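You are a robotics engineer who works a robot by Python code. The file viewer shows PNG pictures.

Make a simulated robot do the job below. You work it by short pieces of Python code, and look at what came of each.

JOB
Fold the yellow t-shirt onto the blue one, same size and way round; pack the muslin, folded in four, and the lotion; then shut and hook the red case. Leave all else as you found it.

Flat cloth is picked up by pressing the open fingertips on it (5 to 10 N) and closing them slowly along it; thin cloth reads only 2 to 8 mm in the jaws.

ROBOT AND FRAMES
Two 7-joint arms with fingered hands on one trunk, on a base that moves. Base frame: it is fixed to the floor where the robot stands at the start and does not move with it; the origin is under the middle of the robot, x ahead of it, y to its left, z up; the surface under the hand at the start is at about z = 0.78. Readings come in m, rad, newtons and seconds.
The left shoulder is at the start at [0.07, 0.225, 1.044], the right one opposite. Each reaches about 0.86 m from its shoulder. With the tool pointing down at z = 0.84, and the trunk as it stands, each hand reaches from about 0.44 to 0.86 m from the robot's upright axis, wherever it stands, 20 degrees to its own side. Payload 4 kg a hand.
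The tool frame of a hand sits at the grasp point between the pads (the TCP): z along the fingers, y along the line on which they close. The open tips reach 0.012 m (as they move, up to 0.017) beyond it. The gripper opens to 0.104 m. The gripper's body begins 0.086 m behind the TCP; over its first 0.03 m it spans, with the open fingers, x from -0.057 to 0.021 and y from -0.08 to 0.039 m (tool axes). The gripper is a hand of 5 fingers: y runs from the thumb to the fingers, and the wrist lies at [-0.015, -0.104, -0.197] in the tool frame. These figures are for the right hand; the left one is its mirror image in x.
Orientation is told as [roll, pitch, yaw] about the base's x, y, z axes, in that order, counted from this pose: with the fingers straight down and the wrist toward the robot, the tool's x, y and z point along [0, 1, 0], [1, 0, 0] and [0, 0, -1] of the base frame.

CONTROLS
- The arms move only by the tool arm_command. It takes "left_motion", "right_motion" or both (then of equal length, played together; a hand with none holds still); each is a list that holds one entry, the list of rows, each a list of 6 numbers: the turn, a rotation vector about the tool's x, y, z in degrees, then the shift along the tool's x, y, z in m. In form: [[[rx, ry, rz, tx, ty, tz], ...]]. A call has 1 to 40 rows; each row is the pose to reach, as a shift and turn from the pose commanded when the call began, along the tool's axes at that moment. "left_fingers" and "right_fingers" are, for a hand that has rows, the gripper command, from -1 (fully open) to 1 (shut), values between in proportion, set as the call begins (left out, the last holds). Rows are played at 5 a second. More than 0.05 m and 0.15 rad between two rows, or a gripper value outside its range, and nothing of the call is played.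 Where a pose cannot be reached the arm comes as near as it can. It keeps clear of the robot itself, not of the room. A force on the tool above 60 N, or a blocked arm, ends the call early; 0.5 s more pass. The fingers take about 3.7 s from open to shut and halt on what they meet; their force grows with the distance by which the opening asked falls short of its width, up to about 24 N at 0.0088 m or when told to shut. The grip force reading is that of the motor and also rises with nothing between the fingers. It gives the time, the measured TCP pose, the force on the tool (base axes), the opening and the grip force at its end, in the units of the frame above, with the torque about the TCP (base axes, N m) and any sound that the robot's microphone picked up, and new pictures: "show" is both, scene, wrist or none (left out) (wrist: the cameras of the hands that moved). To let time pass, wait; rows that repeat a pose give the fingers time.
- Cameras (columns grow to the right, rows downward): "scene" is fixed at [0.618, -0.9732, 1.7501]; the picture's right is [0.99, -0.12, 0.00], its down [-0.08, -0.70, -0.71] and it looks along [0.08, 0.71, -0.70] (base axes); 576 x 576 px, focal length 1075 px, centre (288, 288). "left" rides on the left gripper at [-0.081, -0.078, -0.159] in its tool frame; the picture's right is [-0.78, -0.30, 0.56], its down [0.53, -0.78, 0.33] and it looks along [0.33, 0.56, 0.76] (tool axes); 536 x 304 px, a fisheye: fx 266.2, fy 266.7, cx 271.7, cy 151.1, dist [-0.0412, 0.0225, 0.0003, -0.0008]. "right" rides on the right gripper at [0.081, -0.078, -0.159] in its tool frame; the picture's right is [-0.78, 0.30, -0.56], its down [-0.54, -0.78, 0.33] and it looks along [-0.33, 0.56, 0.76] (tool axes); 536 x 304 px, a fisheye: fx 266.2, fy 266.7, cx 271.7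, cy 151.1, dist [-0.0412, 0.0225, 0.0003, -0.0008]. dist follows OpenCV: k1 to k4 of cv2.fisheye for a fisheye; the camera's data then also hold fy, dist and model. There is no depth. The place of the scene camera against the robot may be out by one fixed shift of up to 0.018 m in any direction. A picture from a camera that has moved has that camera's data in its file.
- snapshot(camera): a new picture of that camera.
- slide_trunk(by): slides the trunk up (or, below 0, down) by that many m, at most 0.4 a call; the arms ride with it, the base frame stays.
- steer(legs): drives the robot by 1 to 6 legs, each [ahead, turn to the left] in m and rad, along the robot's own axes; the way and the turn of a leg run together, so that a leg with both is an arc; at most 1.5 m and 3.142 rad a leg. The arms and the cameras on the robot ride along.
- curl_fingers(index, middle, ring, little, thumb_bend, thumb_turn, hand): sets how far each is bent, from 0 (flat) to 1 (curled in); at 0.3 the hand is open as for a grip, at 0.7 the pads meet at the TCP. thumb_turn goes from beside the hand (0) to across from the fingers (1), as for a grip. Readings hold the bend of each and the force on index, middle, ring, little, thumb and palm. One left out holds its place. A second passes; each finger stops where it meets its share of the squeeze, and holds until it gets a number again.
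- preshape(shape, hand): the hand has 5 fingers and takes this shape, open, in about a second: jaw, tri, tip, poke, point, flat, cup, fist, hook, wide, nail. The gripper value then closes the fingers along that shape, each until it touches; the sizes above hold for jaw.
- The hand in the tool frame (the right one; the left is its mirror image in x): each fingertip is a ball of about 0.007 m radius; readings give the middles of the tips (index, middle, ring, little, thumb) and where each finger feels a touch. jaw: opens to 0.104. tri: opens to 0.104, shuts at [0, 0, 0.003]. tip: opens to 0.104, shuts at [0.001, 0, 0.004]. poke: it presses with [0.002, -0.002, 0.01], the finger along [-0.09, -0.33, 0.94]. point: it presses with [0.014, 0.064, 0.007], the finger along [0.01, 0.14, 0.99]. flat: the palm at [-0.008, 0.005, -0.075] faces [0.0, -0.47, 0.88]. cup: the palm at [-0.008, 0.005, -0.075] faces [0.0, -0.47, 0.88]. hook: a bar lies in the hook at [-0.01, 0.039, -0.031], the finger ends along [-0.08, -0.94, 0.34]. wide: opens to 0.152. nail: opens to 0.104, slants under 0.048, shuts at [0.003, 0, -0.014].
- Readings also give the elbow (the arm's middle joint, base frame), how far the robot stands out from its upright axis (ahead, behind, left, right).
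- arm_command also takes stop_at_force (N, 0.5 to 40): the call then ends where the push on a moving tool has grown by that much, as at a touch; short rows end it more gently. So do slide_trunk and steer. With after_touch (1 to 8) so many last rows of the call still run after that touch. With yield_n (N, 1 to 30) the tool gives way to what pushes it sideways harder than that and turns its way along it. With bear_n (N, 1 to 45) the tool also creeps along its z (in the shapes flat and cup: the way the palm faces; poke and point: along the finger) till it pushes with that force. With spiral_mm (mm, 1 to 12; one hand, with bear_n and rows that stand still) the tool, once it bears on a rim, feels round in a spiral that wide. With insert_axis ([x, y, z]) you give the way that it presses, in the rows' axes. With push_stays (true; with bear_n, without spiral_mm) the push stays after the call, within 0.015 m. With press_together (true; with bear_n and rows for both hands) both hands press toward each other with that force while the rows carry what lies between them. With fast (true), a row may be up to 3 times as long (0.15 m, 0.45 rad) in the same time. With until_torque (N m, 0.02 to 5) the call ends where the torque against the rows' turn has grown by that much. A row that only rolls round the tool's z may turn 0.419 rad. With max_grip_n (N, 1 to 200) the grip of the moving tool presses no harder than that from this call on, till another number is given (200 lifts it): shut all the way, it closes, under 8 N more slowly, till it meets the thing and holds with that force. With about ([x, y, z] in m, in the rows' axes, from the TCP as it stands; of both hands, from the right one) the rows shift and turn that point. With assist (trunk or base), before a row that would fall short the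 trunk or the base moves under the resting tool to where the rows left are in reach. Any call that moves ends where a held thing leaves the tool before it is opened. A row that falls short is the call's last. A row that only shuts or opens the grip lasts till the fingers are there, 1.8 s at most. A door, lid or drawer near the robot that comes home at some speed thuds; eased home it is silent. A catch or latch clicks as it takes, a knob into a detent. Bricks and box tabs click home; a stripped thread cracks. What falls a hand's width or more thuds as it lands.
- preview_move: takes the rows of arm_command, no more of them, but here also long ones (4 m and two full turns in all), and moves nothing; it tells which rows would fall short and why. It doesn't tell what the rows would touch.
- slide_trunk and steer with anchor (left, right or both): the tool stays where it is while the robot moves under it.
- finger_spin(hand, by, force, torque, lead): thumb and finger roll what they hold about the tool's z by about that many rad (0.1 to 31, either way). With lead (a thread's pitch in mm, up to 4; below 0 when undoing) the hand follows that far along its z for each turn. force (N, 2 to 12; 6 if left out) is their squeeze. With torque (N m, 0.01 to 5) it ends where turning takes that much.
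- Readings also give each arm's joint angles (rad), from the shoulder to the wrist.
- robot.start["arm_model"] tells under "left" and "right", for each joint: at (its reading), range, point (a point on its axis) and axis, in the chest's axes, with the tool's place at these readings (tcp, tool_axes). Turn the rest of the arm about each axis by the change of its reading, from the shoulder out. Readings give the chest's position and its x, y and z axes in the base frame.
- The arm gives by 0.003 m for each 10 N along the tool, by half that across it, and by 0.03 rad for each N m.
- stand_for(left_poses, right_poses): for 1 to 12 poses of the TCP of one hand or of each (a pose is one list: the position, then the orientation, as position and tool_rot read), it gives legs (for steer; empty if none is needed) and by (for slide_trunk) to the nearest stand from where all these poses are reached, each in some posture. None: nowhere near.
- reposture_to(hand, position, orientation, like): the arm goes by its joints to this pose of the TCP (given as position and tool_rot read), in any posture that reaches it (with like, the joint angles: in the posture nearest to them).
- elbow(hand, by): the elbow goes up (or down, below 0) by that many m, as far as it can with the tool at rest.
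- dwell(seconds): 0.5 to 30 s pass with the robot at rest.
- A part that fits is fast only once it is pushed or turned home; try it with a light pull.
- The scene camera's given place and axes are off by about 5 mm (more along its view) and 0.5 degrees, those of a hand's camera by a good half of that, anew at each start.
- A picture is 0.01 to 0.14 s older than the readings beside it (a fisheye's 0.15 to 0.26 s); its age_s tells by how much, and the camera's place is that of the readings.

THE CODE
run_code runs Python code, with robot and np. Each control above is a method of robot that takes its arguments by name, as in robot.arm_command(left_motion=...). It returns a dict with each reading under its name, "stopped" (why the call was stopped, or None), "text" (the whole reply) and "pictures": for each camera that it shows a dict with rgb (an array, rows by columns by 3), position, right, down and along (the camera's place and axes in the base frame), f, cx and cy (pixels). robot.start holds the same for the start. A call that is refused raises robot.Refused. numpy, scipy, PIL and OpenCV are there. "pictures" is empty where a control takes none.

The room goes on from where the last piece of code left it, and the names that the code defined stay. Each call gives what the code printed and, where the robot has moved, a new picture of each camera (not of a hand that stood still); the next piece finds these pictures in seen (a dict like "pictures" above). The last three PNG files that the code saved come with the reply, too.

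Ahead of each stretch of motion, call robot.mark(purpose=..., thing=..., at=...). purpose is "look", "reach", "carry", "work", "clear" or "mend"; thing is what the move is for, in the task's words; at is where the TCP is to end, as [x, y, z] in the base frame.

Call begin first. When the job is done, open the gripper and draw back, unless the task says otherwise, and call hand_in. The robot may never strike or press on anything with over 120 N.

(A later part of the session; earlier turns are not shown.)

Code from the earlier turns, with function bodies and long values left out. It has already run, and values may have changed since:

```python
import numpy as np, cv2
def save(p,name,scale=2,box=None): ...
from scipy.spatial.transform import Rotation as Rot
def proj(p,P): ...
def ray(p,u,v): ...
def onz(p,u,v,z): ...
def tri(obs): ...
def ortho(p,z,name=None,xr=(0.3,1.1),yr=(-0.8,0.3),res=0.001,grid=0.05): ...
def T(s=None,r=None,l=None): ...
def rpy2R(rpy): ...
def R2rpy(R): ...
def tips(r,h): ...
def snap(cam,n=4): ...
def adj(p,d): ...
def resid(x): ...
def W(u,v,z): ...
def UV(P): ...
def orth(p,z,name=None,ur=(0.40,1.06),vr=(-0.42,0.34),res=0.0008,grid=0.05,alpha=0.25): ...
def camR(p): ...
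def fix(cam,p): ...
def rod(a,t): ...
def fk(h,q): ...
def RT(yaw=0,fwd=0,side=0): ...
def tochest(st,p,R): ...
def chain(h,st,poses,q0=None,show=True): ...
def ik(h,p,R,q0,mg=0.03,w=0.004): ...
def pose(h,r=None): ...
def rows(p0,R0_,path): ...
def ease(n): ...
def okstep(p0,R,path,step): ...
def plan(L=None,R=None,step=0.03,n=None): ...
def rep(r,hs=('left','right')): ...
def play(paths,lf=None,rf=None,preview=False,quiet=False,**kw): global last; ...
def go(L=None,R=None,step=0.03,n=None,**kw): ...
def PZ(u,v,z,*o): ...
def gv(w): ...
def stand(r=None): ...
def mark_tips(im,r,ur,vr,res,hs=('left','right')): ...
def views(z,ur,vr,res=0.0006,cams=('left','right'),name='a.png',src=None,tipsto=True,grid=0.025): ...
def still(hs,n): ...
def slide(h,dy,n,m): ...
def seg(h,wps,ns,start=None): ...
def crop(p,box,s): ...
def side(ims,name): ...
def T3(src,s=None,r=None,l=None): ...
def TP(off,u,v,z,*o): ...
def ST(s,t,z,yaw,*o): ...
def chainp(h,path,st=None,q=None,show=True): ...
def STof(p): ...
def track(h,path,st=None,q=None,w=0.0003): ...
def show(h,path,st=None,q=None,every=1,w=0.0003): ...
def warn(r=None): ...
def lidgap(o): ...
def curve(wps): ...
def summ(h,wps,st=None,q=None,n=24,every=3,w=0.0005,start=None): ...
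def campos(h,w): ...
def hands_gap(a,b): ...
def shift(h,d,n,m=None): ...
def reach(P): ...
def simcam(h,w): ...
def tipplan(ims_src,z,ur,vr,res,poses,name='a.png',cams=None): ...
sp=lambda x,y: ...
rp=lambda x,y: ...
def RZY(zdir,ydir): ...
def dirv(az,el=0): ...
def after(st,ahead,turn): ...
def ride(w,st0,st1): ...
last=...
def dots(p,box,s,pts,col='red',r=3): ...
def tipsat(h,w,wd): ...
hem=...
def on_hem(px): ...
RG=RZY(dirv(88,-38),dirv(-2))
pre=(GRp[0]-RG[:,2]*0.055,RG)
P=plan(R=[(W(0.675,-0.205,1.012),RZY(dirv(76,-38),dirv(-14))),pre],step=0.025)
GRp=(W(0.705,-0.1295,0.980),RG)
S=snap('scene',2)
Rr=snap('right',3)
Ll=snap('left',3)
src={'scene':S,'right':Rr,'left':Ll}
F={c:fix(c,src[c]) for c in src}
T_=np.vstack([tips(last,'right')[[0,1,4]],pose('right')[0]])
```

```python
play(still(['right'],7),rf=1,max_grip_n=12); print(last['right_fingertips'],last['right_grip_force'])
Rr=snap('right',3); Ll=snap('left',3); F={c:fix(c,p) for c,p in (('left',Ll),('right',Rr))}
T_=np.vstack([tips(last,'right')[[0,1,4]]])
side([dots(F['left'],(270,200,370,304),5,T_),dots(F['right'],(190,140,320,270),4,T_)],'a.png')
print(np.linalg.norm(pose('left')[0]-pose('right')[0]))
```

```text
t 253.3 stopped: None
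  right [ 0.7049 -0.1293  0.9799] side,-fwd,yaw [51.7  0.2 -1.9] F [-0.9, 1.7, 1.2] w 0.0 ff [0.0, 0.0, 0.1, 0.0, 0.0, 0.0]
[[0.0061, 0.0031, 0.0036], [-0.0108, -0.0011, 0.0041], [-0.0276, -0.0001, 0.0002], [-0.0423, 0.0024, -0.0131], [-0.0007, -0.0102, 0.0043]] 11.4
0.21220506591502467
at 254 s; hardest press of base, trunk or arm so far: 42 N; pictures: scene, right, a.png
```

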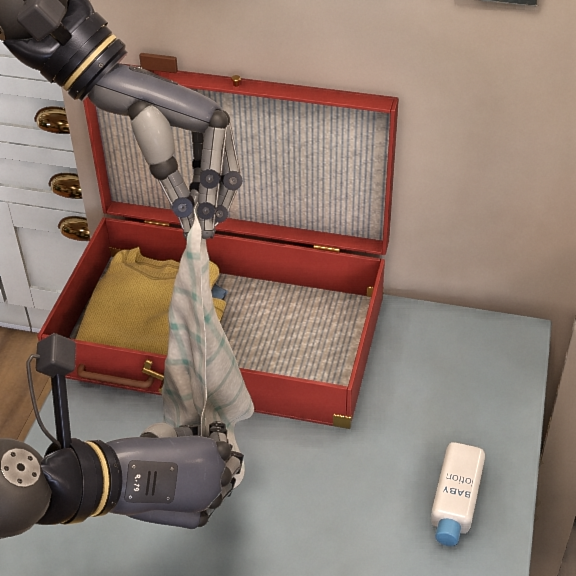

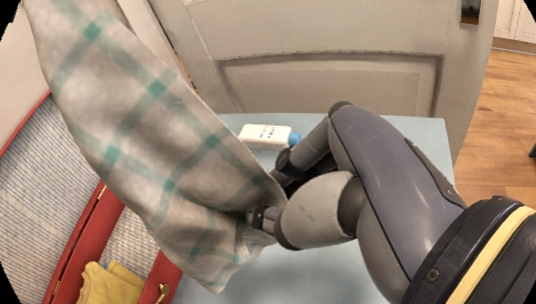

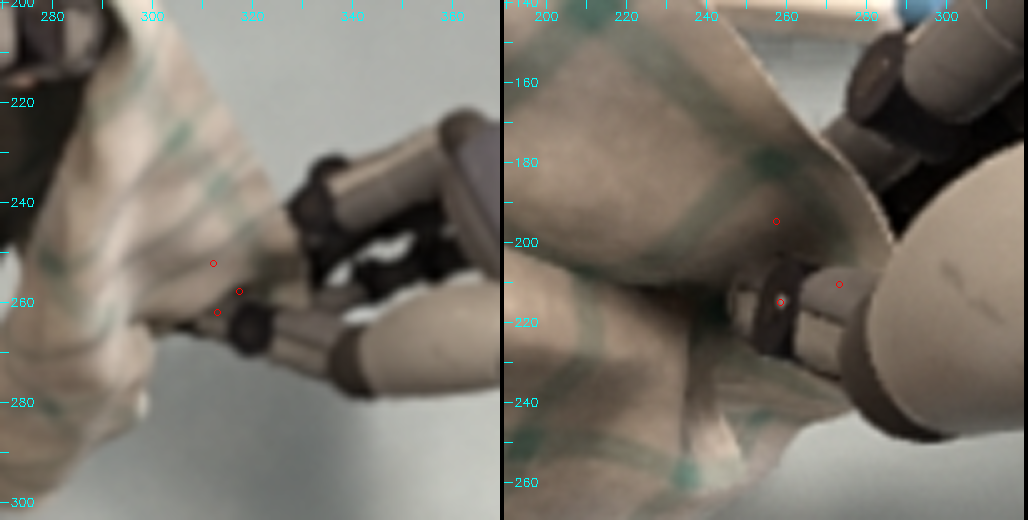

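```python
from scipy.spatial.transform import Slerp
def slerp(A,B,t): return Slerp([0,1],Rot.from_matrix([A,B]))(t).as_matrix()
def pairpath(L1,R1,n,lift=0.0,dmid=0.0):
    "both hands to new poses; the line between them turns and keeps its length"
    L0,R0_=pose('left'),pose('right'); m0=(L0[0]+R0_[0])/2; m1=(L1[0]+R1[0])/2; d0=L0[0]-R0_[0]; d1=L1[0]-R1[0]
    l0,l1=np.linalg.norm(d0),np.linalg.norm(d1); ax=np.cross(d0,d1); an=np.arctan2(np.linalg.norm(ax),d0@d1); ax=ax/max(np.linalg.norm(ax),1e-9)
    P={'left':[],'right':[]}
    for t in ease(n):
        b=4*t*(1-t); m=m0+(m1-m0)*t+np.array([0,0,lift*b]); d=Rot.from_rotvec(ax*an*t).apply(d0/l0)*(l0+(l1-l0)*t+dmid*b)
        P['left'].append((m+d/2,slerp(L0[1],L1[1],t))); P['right'].append((m-d/2,slerp(R0_[1],R1[1],t)))
    return P
VL,VR=-0.045,-0.255
L1=PZ(0.60,VL,1.075,0,10,-20); R1=PZ(0.60,VR,1.075,0,10,12)
P=pairpath(L1,R1,16,lift=0.005,dmid=-0.004)
show('left',P['left'],every=4); show('right',P['right'],every=4)
print([round(hands_gap(a,b),3) for a,b in zip(P['left'],P['right'])][::2],reach(P))
ql=track('left',P['left'])[-1][2]; qr=track('right',P['right'])[-1][2]
summ('left',[PZ(0.58,VL,1.02,0,10,-20),PZ(0.70,VL,0.91,0,0,-15),PZ(0.64,VL,0.87,0,15,-12),PZ(0.58,VL,0.80,0,30,-10)],q=ql,start=L1)
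summ('right',[PZ(0.58,VR,1.02,0,10,12),PZ(0.70,VR,0.91,0,0,10),PZ(0.64,VR,0.87,0,15,8),PZ(0.58,VR,0.80,0,30,5)],q=qr,start=R1)
```

```text
left err 0.000 mg 0.53 [ 0.96  0.12 -0.86  1.44  0.48 -1.16  1.16] el [0.28 0.17 1.22] wr [0.52 0.01 1.33] lidgap 0.095
left err 0.000 mg 0.64 [ 0.91  0.24 -0.91  1.53  0.54 -1.09  1.04] el [0.26 0.2  1.2 ] wr [0.5  0.03 1.3 ] lidgap 0.083
left err 0.000 mg 0.72 [ 0.86  0.32 -0.98  1.59  0.56 -1.    0.93] el [0.23 0.22 1.19] wr [0.48 0.04 1.26] lidgap 0.082
left err 0.000 mg 0.75 [ 0.82  0.34 -1.04  1.61  0.54 -0.94  0.86] el [0.22 0.22 1.19] wr [0.47 0.04 1.23] lidgap 0.086
right err 0.000 mg 0.78 [ 1.    0.83 -1.59  1.46  0.14 -0.3   2.22] el [ 0.41 -0.53  1.27] wr [ 0.57 -0.31  1.12] lidgap 0.528
right err 0.000 mg 0.77 [ 1.11  0.98 -1.67  1.74  0.24 -0.57  2.04] el [ 0.4  -0.57  1.3 ] wr [ 0.53 -0.32  1.17] lidgap 0.543
right err 0.000 mg 0.53 [ 1.18  1.08 -1.68  1.98  0.3  -0.87  1.86] el [ 0.39 -0.59  1.33] wr [ 0.49 -0.32  1.22] lidgap 0.542
right err 0.000 mg 0.40 [ 1.21  1.1  -1.67  2.11  0.32 -1.07  1.77] el [ 0.38 -0.6   1.33] wr [ 0.46 -0.31  1.24] lidgap 0.533
[0.098, 0.109, 0.124, 0.142, 0.136, 0.117, 0.101, 0.09] True
  left (e0.000 m0.77 g0.10) (e0.000 m0.73 g0.10) (e0.000 m0.59 g0.10) (e0.000 m0.34 g0.14) (e0.000 m0.17 g0.18) (e0.000 m0.41 g0.16) (e0.000 m0.39 g0.19) (e0.000 m0.23 g0.22) | q [ 0.26 -0.18 -0.31  0.75 -0.47  0.14  0.51] el [0.14 0.03 1.09]
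  right (e0.000 m0.41 g0.53) (e0.000 m0.52 g0.53) (e0.000 m0.78 g0.53) (e0.000 m1.03 g0.53) (e0.000 m1.08 g0.52) (e0.000 m1.05 g0.52) (e0.000 m1.00 g0.51) (e0.000 m0.78 g0.51) | q [ 0.33  0.58 -1.3   1.26 -0.9  -0.97  2.22] el [ 0.29 -0.5   1.12]
at 254 s; hardest press of base, trunk or arm so far: 42 N; pictures: scene
```

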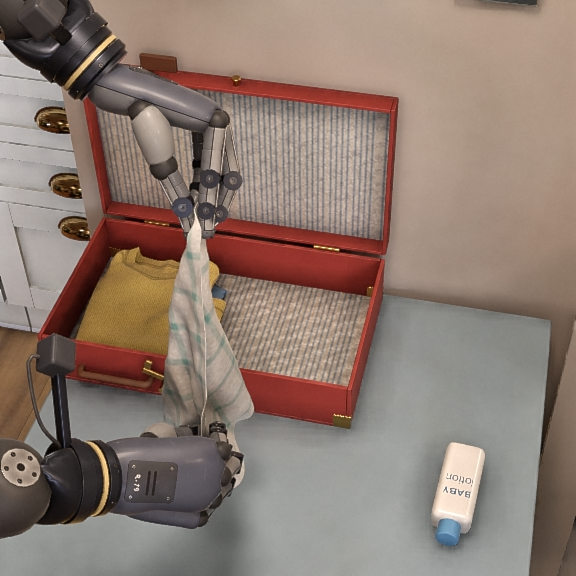

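```python
robot.mark(purpose='work',thing='muslin',at=R1[0].tolist())
play(P); print(last['left_fingertips'],last['right_fingertips'])
S=snap('scene',3); Rr=snap('right',3); Ll=snap('left',3)
save(Ll,'l.png',2); save(Rr,'r.png',2); save(S,'s.png',2)
```

```text
t 257.4 stopped: None
  left [ 0.6006 -0.0447  1.0753] side,-fwd,yaw [-20.1 -10.3   0. ] F [0.1, 0.6, -0.5] w 0.0 ff [0.0, 0.0, 0.0, 0.0, 0.1, 0.1]
  right [ 0.599  -0.2562  1.0745] side,-fwd,yaw [ 12.3 -10.   -0.1] F [1.9, 1.1, -1.3] w 0.0 ff [0.0, 0.1, 0.0, 0.1, 0.0, 0.1]
[[-0.0067, 0.0052, 0.0045], [0.0109, 0.0041, 0.0036], [0.0279, 0.0004, 0.0006], [0.0417, 0.0017, -0.012], [0.0018, -0.0041, 0.0034]] [[0.0061, 0.0031, 0.0036], [-0.0108, -0.0011, 0.0041], [-0.0276, -0.0001, 0.0002], [-0.0423, 0.0024, -0.0131], [-0.0007, -0.0101, 0.0038]]
at 258 s; hardest press of base, trunk or arm so far: 42 N; pictures: scene, right, left, l.png, r.png, s.png
```

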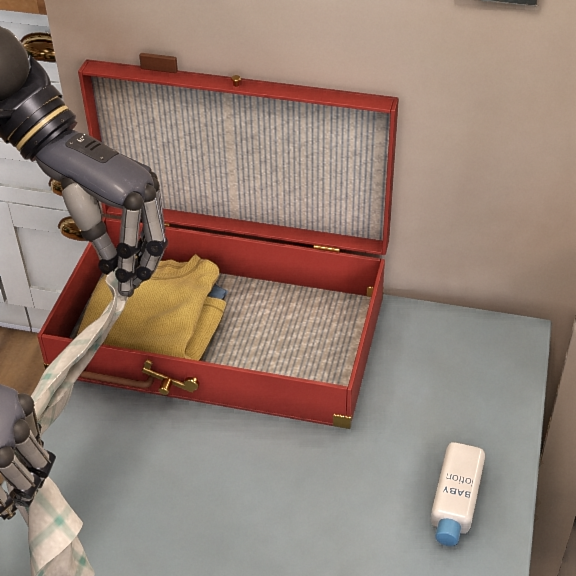

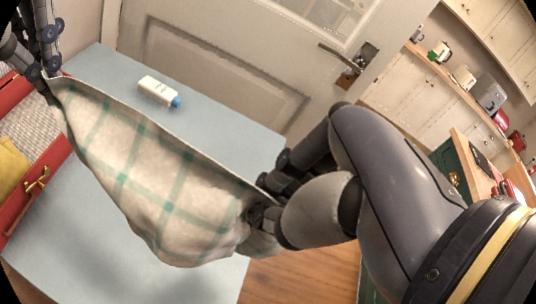

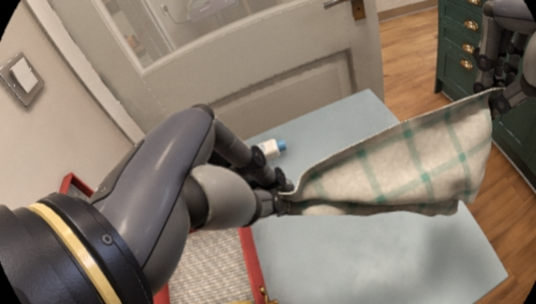

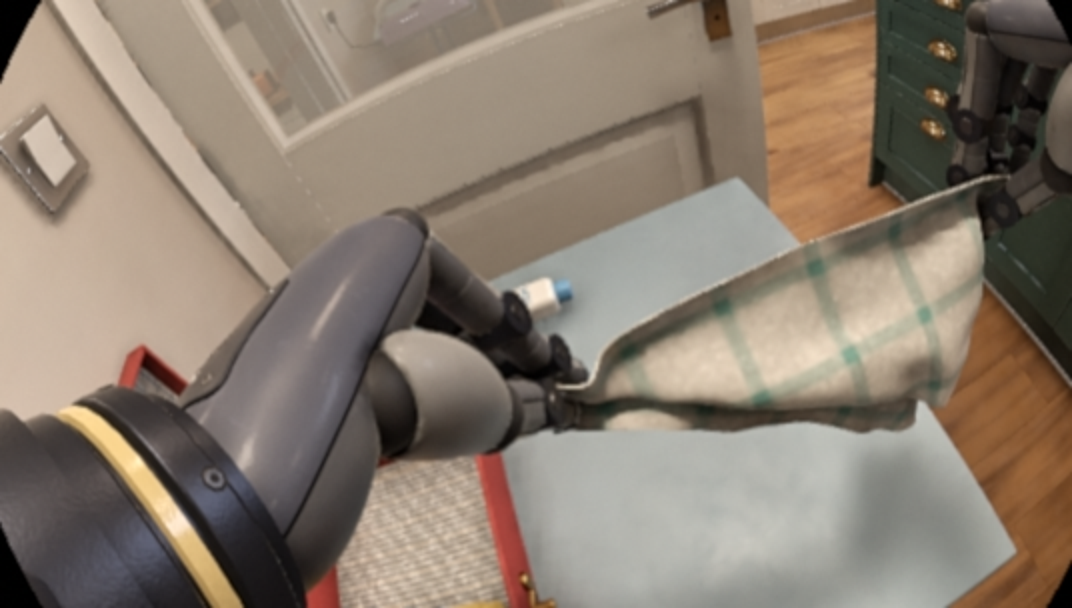

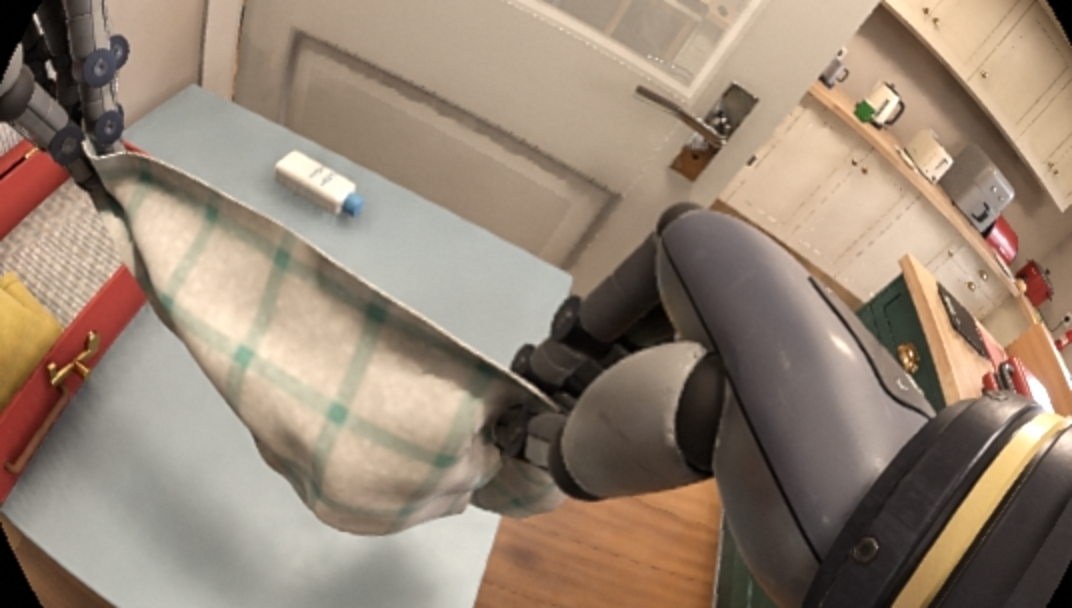

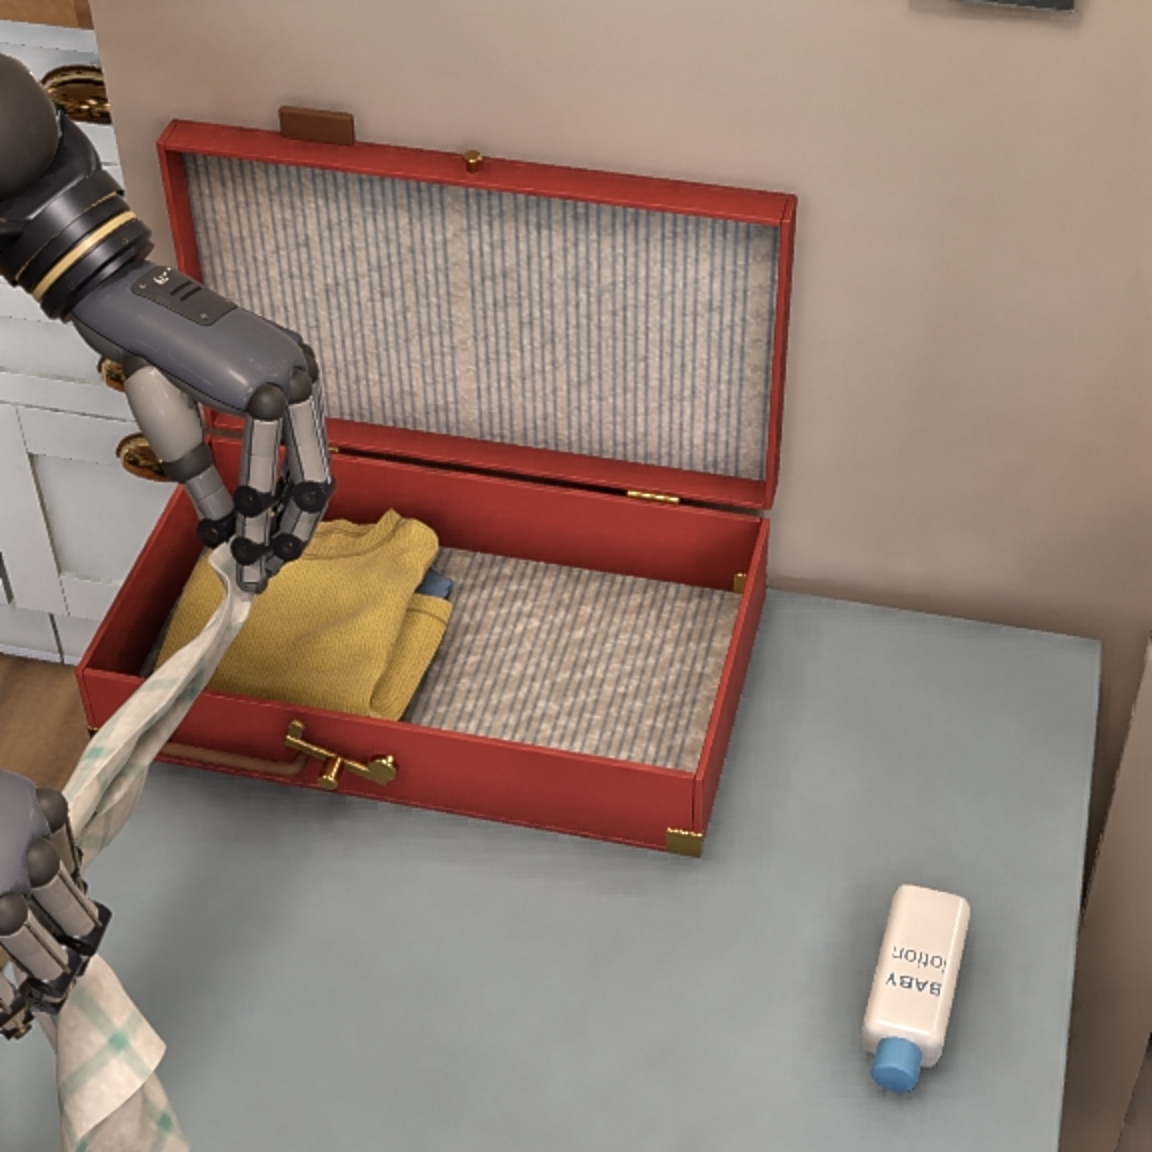

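```python
S=snap('scene',4); Rr=snap('right',4); Ll=snap('left',4)
side([crop(S,(0,260,140,420),4),crop(S,(0,416,140,576),4)],'s.png'); side([crop(Rr,(30,60,310,280),4)],'r.png'); side([crop(Ll,(260,60,536,230),4)],'l.png')
```

```text
at 258 s; hardest press of base, trunk or arm so far: 42 N; pictures: s.png, r.png, l.png
```

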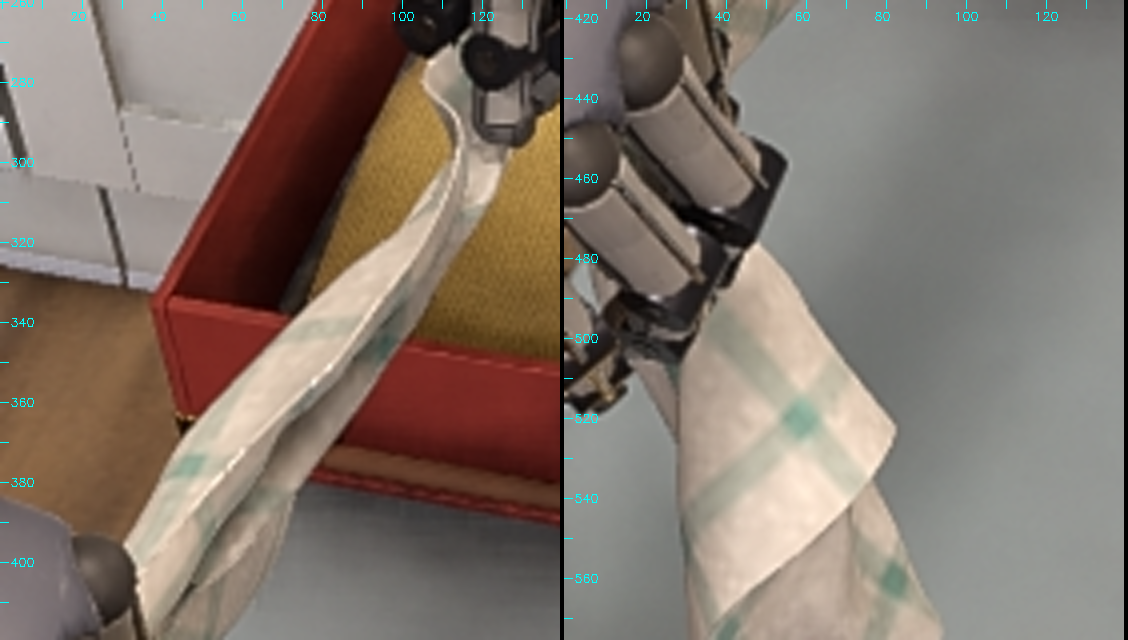

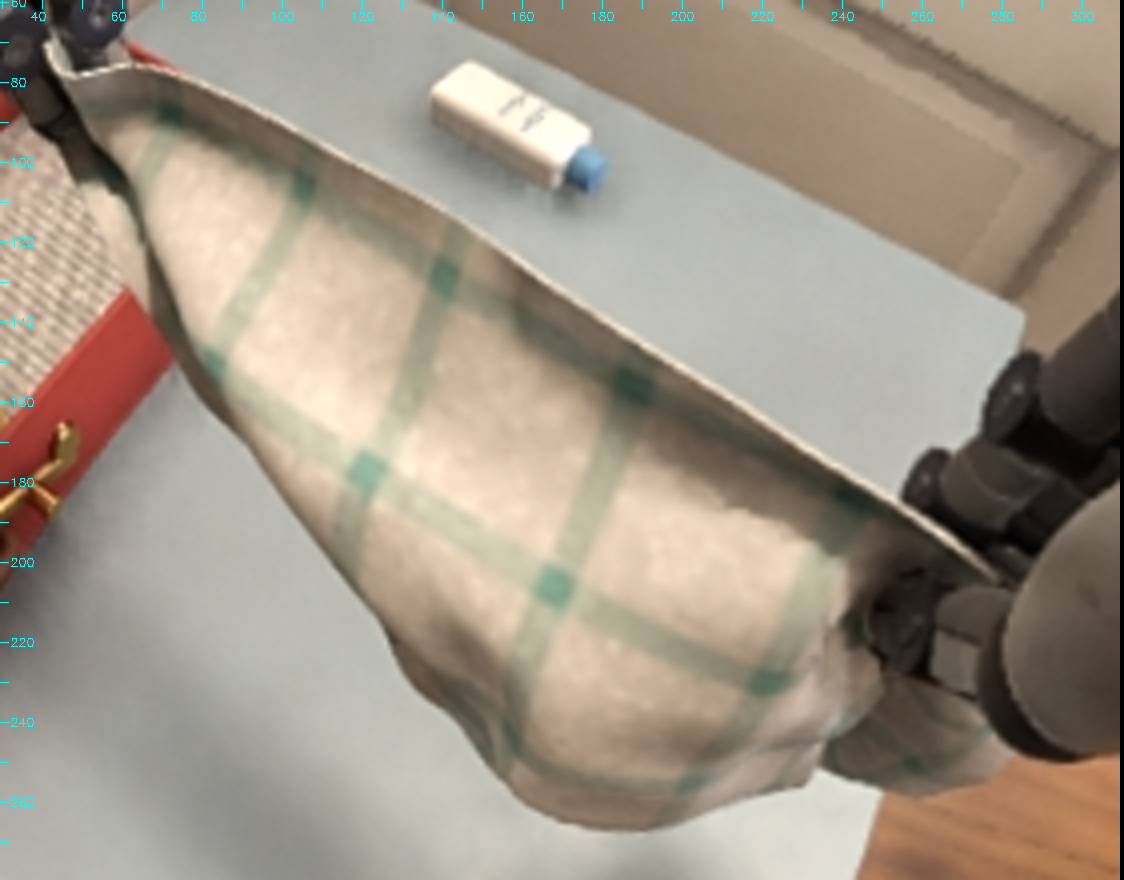

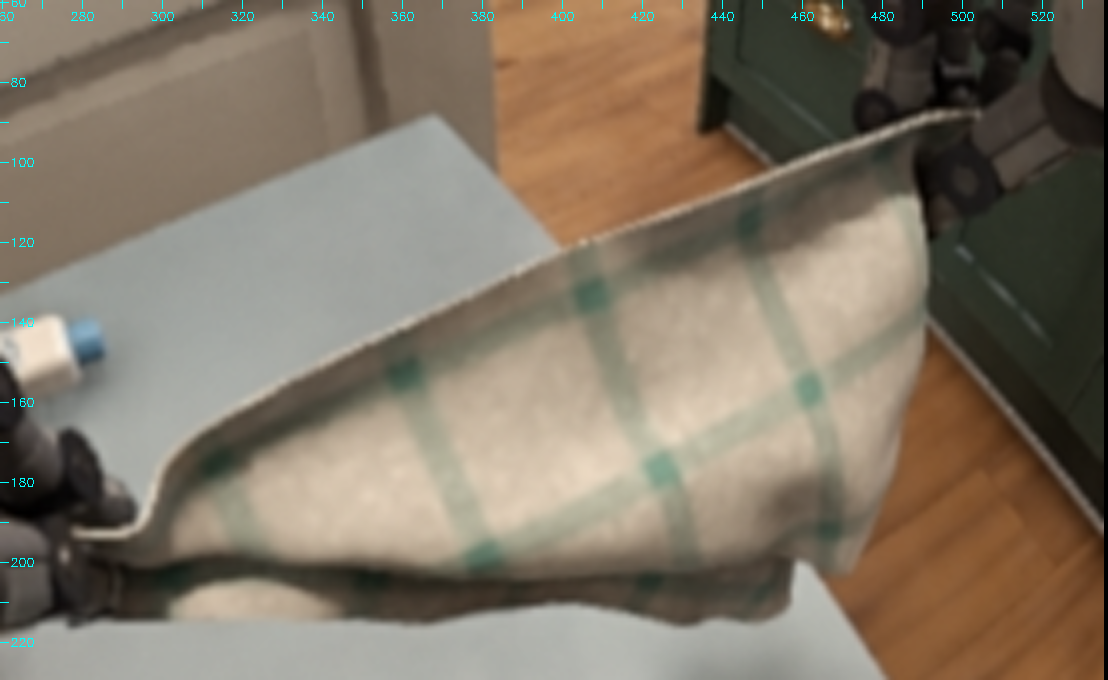

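```python
robot.mark(purpose='mend',thing='muslin',at=pose('right')[0].tolist())
print(last['right_bend'])
last=robot.curl_fingers(index=0.56,hand='right'); print(last['right_fingertips'],last['right_bend'],last['right_grip_force'])
S=snap('scene',2); Rr=snap('right',2); Ll=snap('left',2)
side([crop(S,(0,240,200,576),3)],'s.png'); side([crop(Rr,(0,30,340,304),3)],'r.png'); side([crop(Ll,(220,40,536,304),3)],'l.png')
```

```text
[0.7, 0.72, 0.72, 0.72, 0.7, 1.0]
[[0.0062, 0.0172, 0.0066], [-0.0113, -0.0017, 0.0032], [-0.0276, -0.0001, 0.0002], [-0.0423, 0.0024, -0.0131], [0.0029, 0.0038, -0.0011]] [0.56, 0.72, 0.72, 0.72, 0.74, 1.0] 0.1
at 262 s; hardest press of base, trunk or arm so far: 42 N; pictures: scene, right, s.png, r.png, l.png
```

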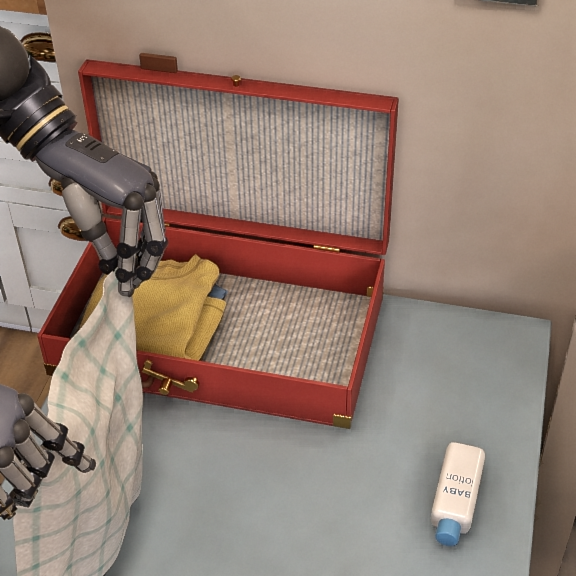

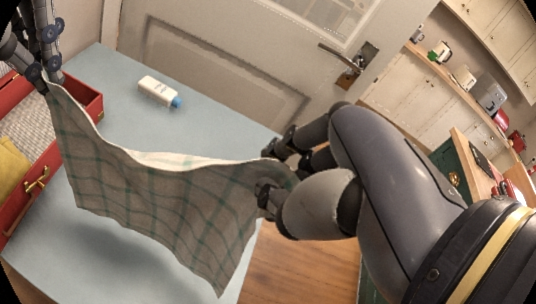

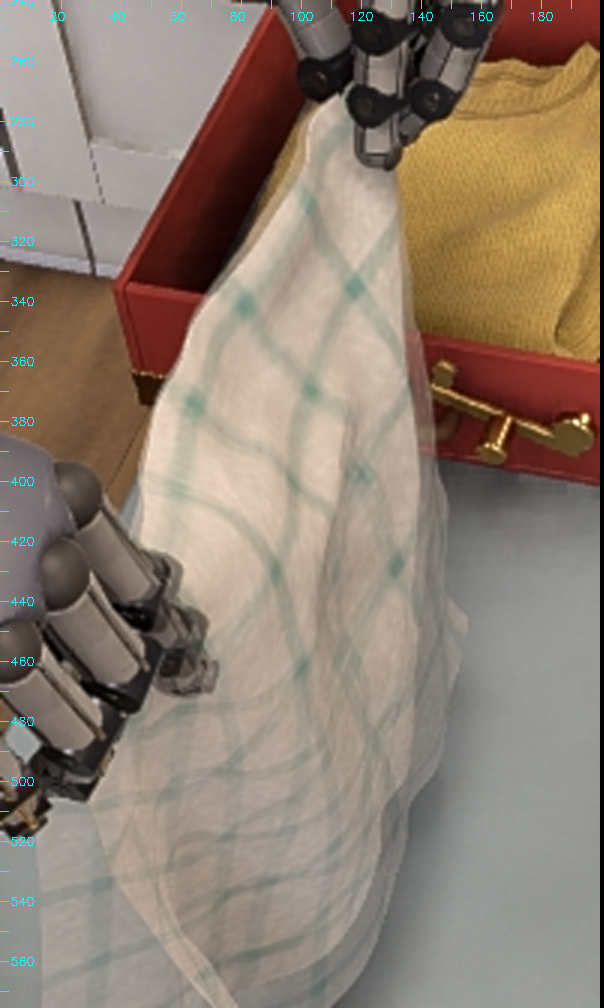

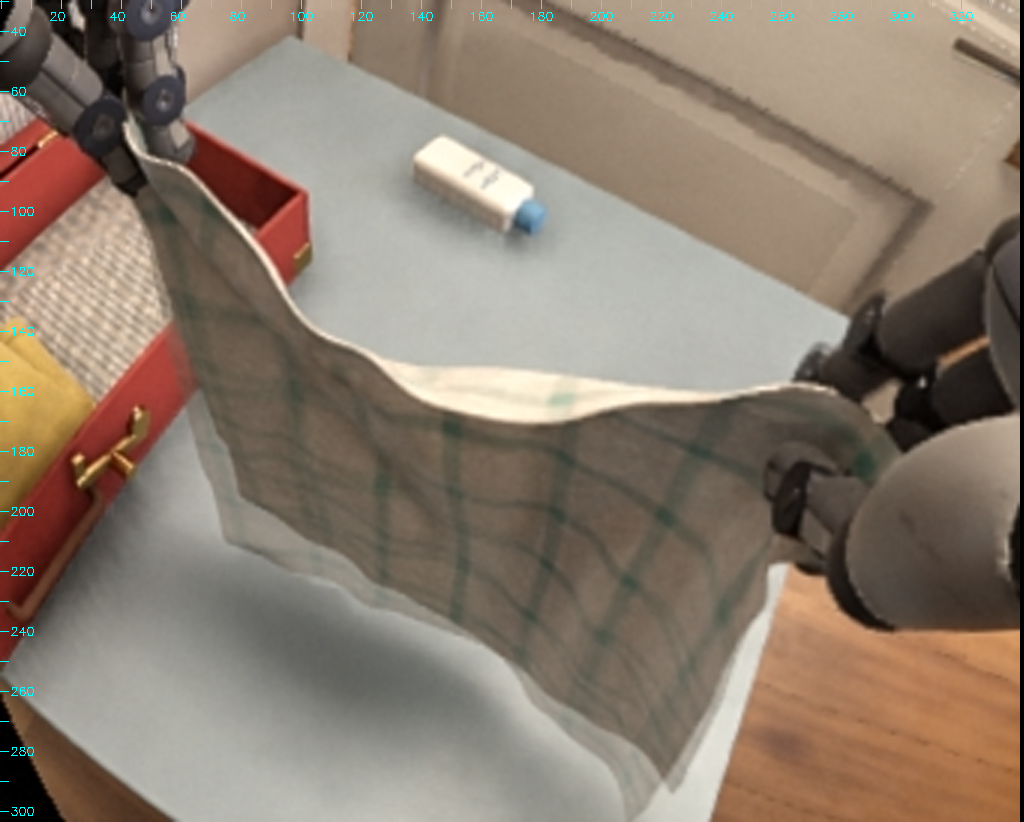

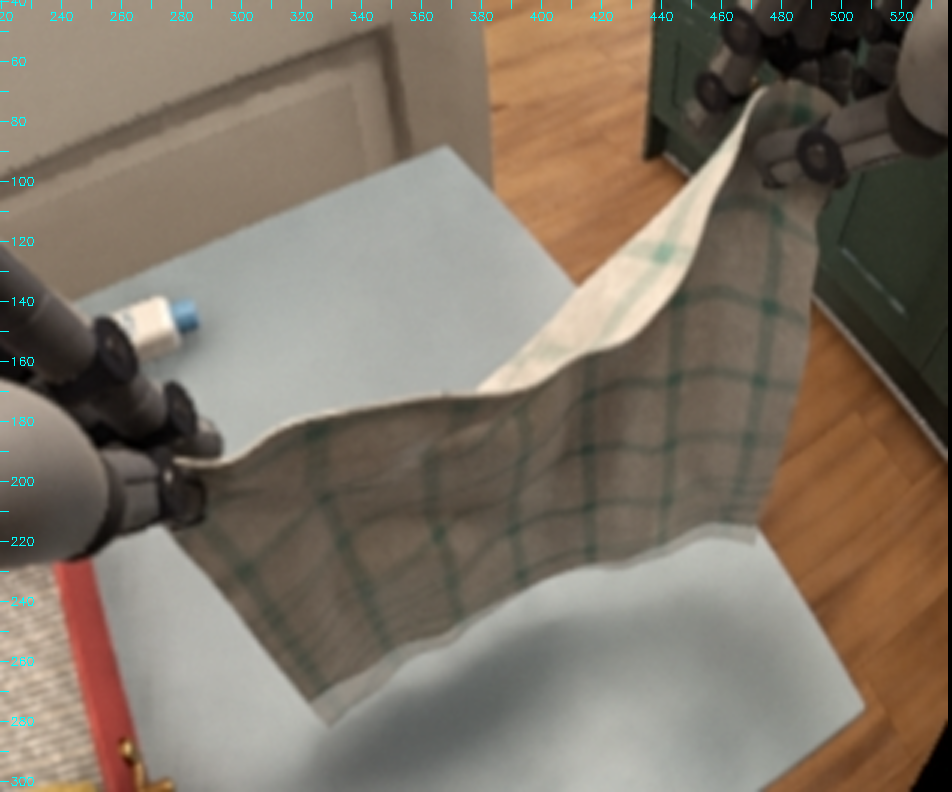

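```python
last=robot.curl_fingers(index=0.74,hand='right'); print(last['right_fingertips'],last['right_bend'],last['right_grip_force'])
S=snap('scene',2); Rr=snap('right',2); Ll=snap('left',2)
side([crop(S,(0,240,200,576),3)],'s.png'); side([crop(Rr,(0,30,340,304),3)],'r.png'); side([crop(Ll,(220,40,536,304),3)],'l.png')
```

```text
[[0.0067, 0.0221, 0.0074], [-0.0112, -0.0028, 0.0022], [-0.0276, -0.0001, 0.0002], [-0.0423, 0.0024, -0.0131], [0.0048, 0.0086, -0.0032]] [0.56, 0.73, 0.72, 0.72, 0.77, 1.0] 0.1
at 265 s; hardest press of base, trunk or arm so far: 42 N; pictures: scene, right, s.png, r.png, l.png
```

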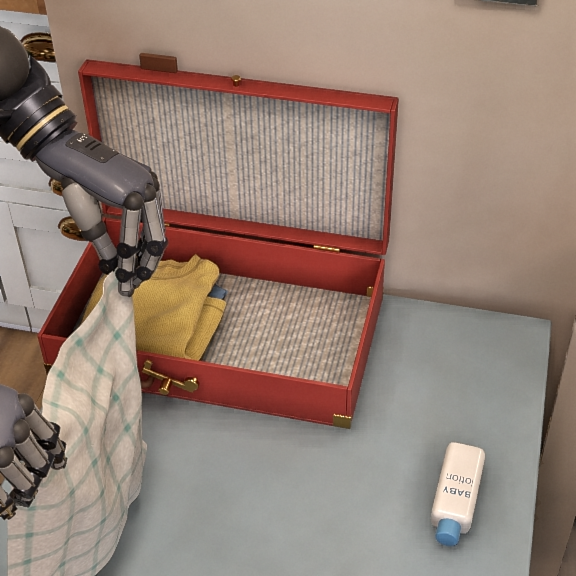

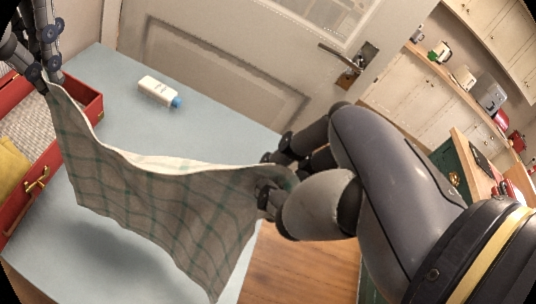

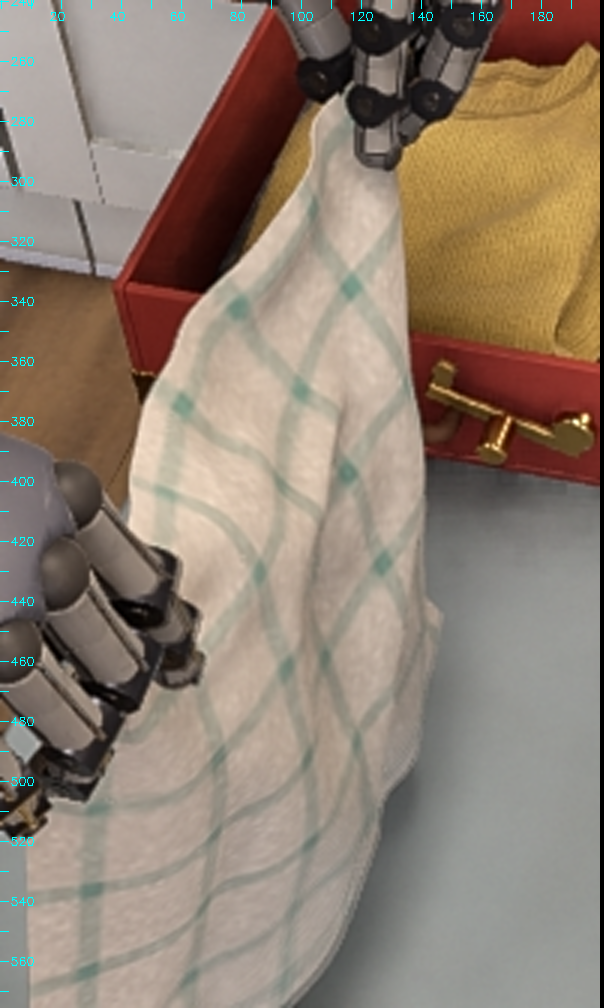

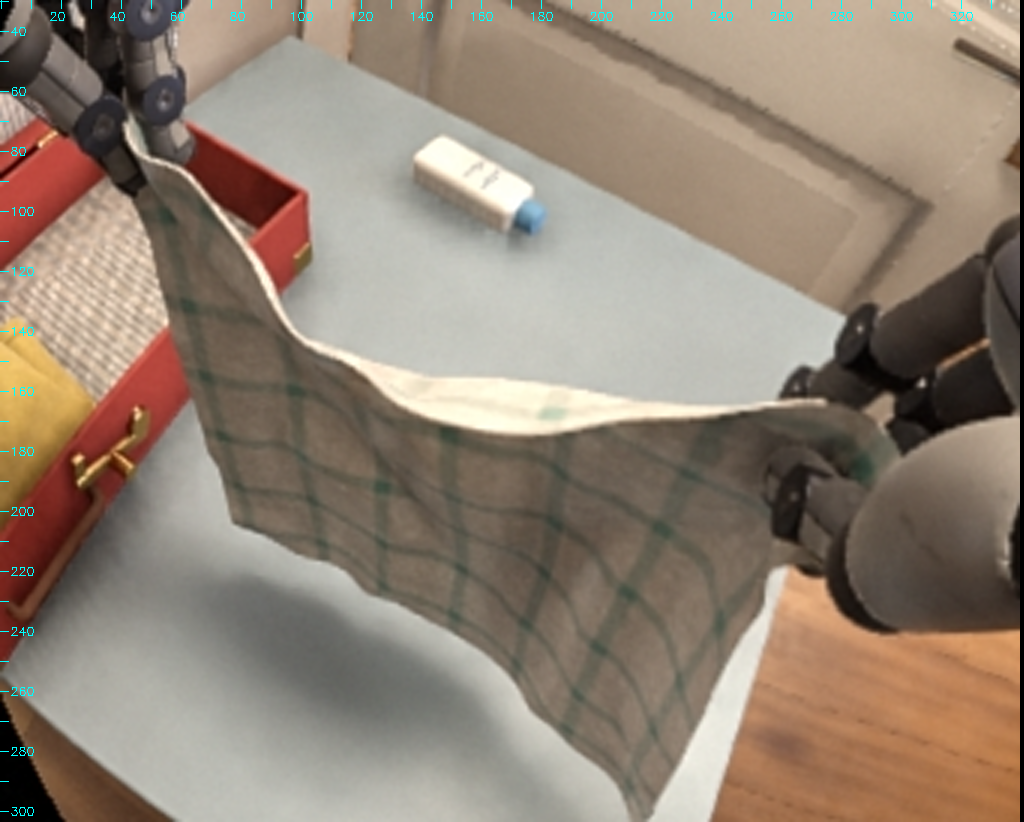

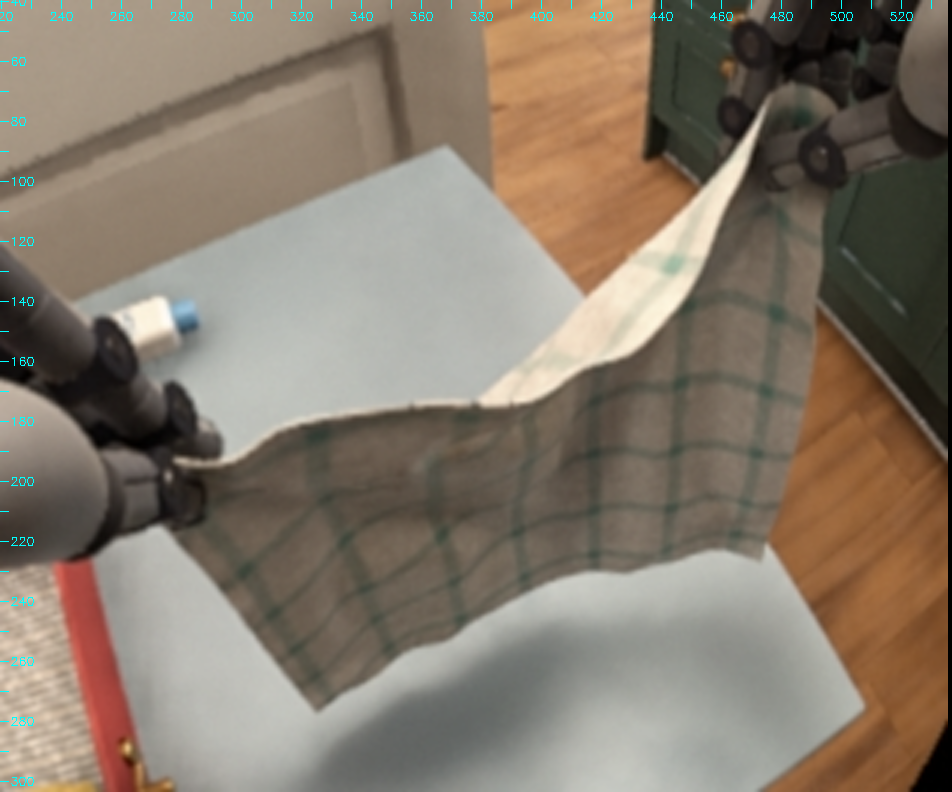

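```python
S=snap('scene',1); Rr=snap('right',1); Ll=snap('left',1); Rr2=snap('right',1)
src={'scene':S,'right':Rr,'left':Ll}; F={c:fix(c,src[c]) for c in src}
last=robot.snapshot(camera='left') if False else last
print(np.abs(Rr['rgb'].astype(int)-Rr2['rgb']).mean())
S=snap('scene',4); Rr=snap('right',4); Ll=snap('left',4); src={'scene':S,'right':Rr,'left':Ll}; F={c:fix(c,src[c]) for c in src}
def br(p,g=0.7):
    q=dict(p); q['rgb']=(255*(p['rgb']/255.)**g).astype(np.uint8); return q
side([crop(br(Rr),(30,60,310,304),4)],'r.png'); side([crop(br(Ll),(260,50,520,300),4)],'l.png')
```

```text
1.828409351269966
at 265 s; hardest press of base, trunk or arm so far: 42 N; pictures: r.png, l.png
```

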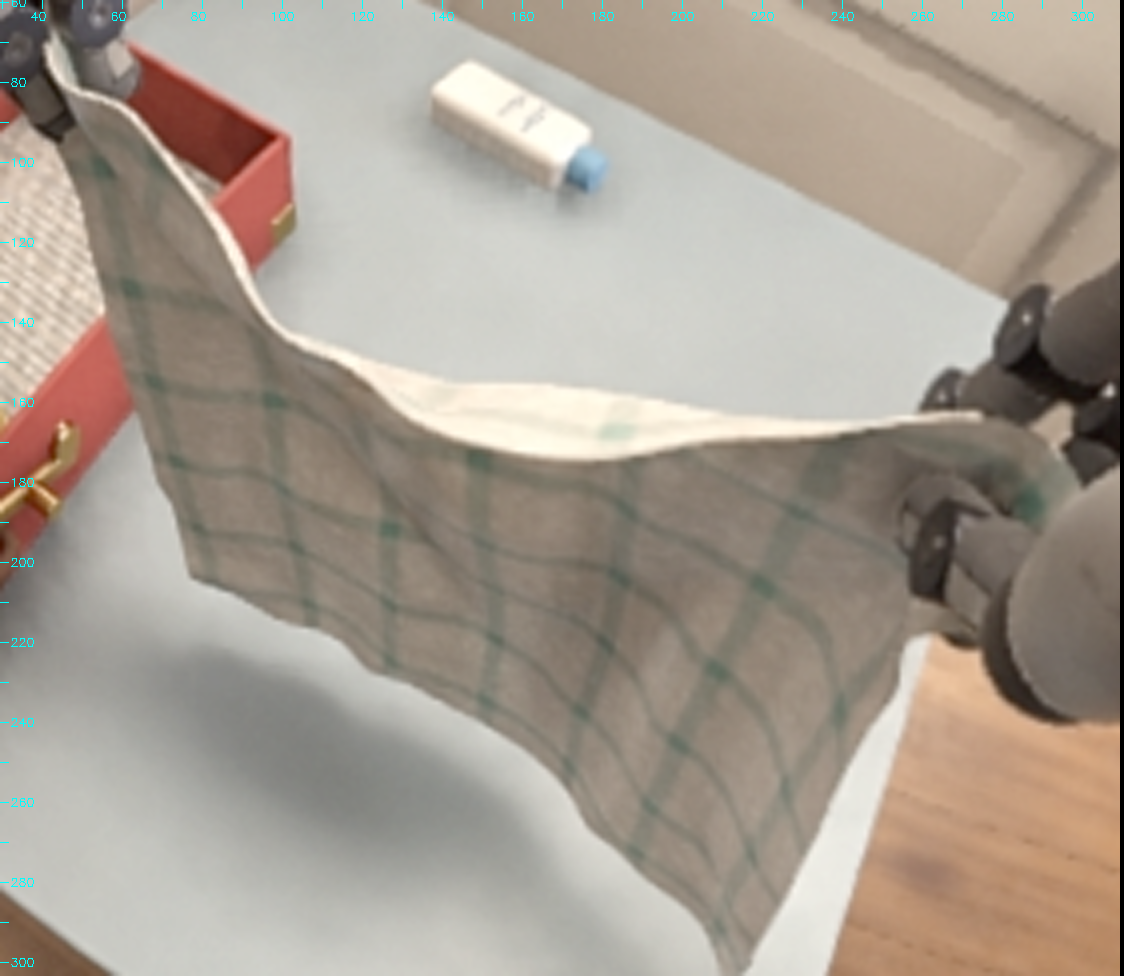

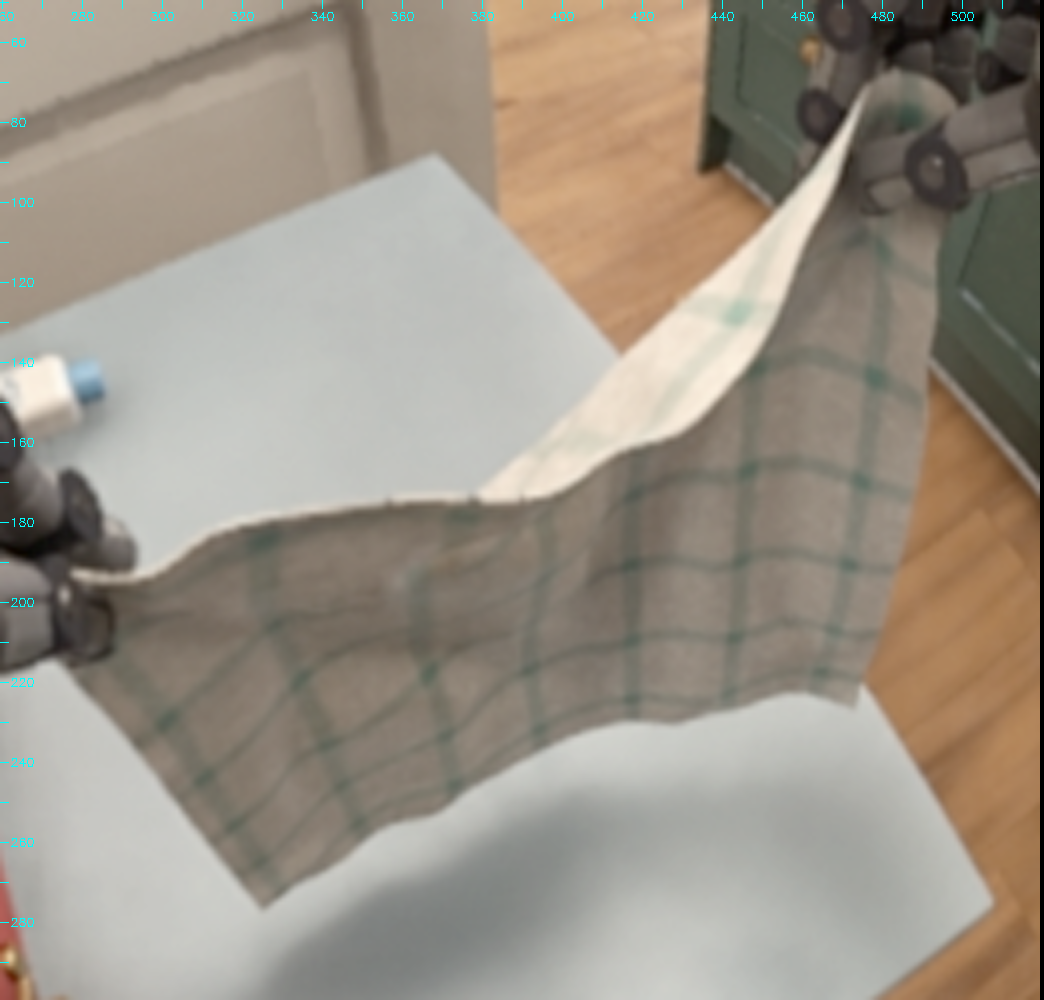

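```python
pts={'BL':((76.5,203),(325,276.5)),'BR':((213,305),(473.5,226)),'L2':((54,101),None),'L3':((61.5,131.5),(300.5,229)),'L4':((67.5,155),(310,244)),'L5':((73,174.5),(318,256)),'L6':((78.5,191.5),(324.5,265)),
'R x3':((239,237),(478,143.5)),'R x4':((226,257),(476,169.5)),'R x5':((217.5,274),(471.5,190.5)),'R top':((286.5,185),(486,77)),'m':((219.5,205),(448,141.5))}
for k,(r_,l_) in pts.items():
    if l_ is None: continue
    X,res=T3(F,r=r_,l=l_); print(k,X.round(4),res)
print(UV(tips(last,'right')).round(4)[[0,4]],UV(tips(last,'left')).round(4)[[0,4]])
```

```text
BL [ 0.5913 -0.0454  0.8465] [0.0013 0.0013]
BR [ 0.5504 -0.2927  0.8396] [0.0004 0.0004]
L3 [ 0.6059 -0.047   1.0007] [0.0012 0.0012]
L4 [ 0.6041 -0.0482  0.9599] [0.001 0.001]
L5 [ 0.6013 -0.0498  0.9201] [0.0007 0.0007]
L6 [ 0.5991 -0.0519  0.8787] [0.0011 0.0011]
R x3 [ 0.5931 -0.2588  1.0151] [0.001 0.001]
R x4 [ 0.5827 -0.2607  0.9784] [0.0007 0.0007]
R x5 [ 0.5757 -0.2667  0.9336] [0.002 0.002]
R top [ 0.6097 -0.2627  1.0905] [0.0009 0.0009]
m [ 0.6176 -0.2325  1.0093] [0.0008 0.0008]
[[ 0.6221 -0.248   1.0723]
 [ 0.6071 -0.2521  1.0798]] [[ 0.6064 -0.0525  1.0741]
 [ 0.5976 -0.0441  1.0706]]
at 265 s; hardest press of base, trunk or arm so far: 42 N; pictures: none, as the robot has not moved
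```

```python
oL=(-0.002,0.0005,0.004); oR=(0.006,0.015,0.002)
print(UV(pose('left')[0]+pose('left')[1]@np.array(oL)).round(4),UV(pose('right')[0]+pose('right')[1]@np.array(oR)).round(4))
vl,vr=-0.041,-0.258
way=[(0.603,1.02),(0.645,0.962),(0.708,0.902)]
P=plan(L=[TP(oL,u,vl,z,0,10,-18) for u,z in way],R=[TP(oR,u+0.002,vr,z+0.003,0,10,12) for u,z in way],step=0.017); print(len(P['left']))
show('left',P['left'],every=5); print(min(hands_gap(a,b) for a,b in zip(P['left'],P['right'])))
robot.mark(purpose='work',thing='muslin',at=P['right'][-1][0].tolist())
print(reach(P))
```

```text
[ 0.602  -0.0479  1.0722] [ 0.6142 -0.2498  1.0761]
13
left err 0.000 mg 0.69 [ 0.73  0.29 -1.03  1.44  0.46 -0.81  0.78] el [0.21 0.2  1.16] wr [0.47 0.04 1.17] lidgap 0.102
left err 0.000 mg 0.45 [ 0.84  0.05 -1.11  0.81  0.69 -0.46  0.53] el [0.26 0.14 1.18] wr [0.54 0.04 1.09] lidgap 0.125
0.09122083330780942
True
at 265 s; hardest press of base, trunk or arm so far: 42 N; pictures: scene
```

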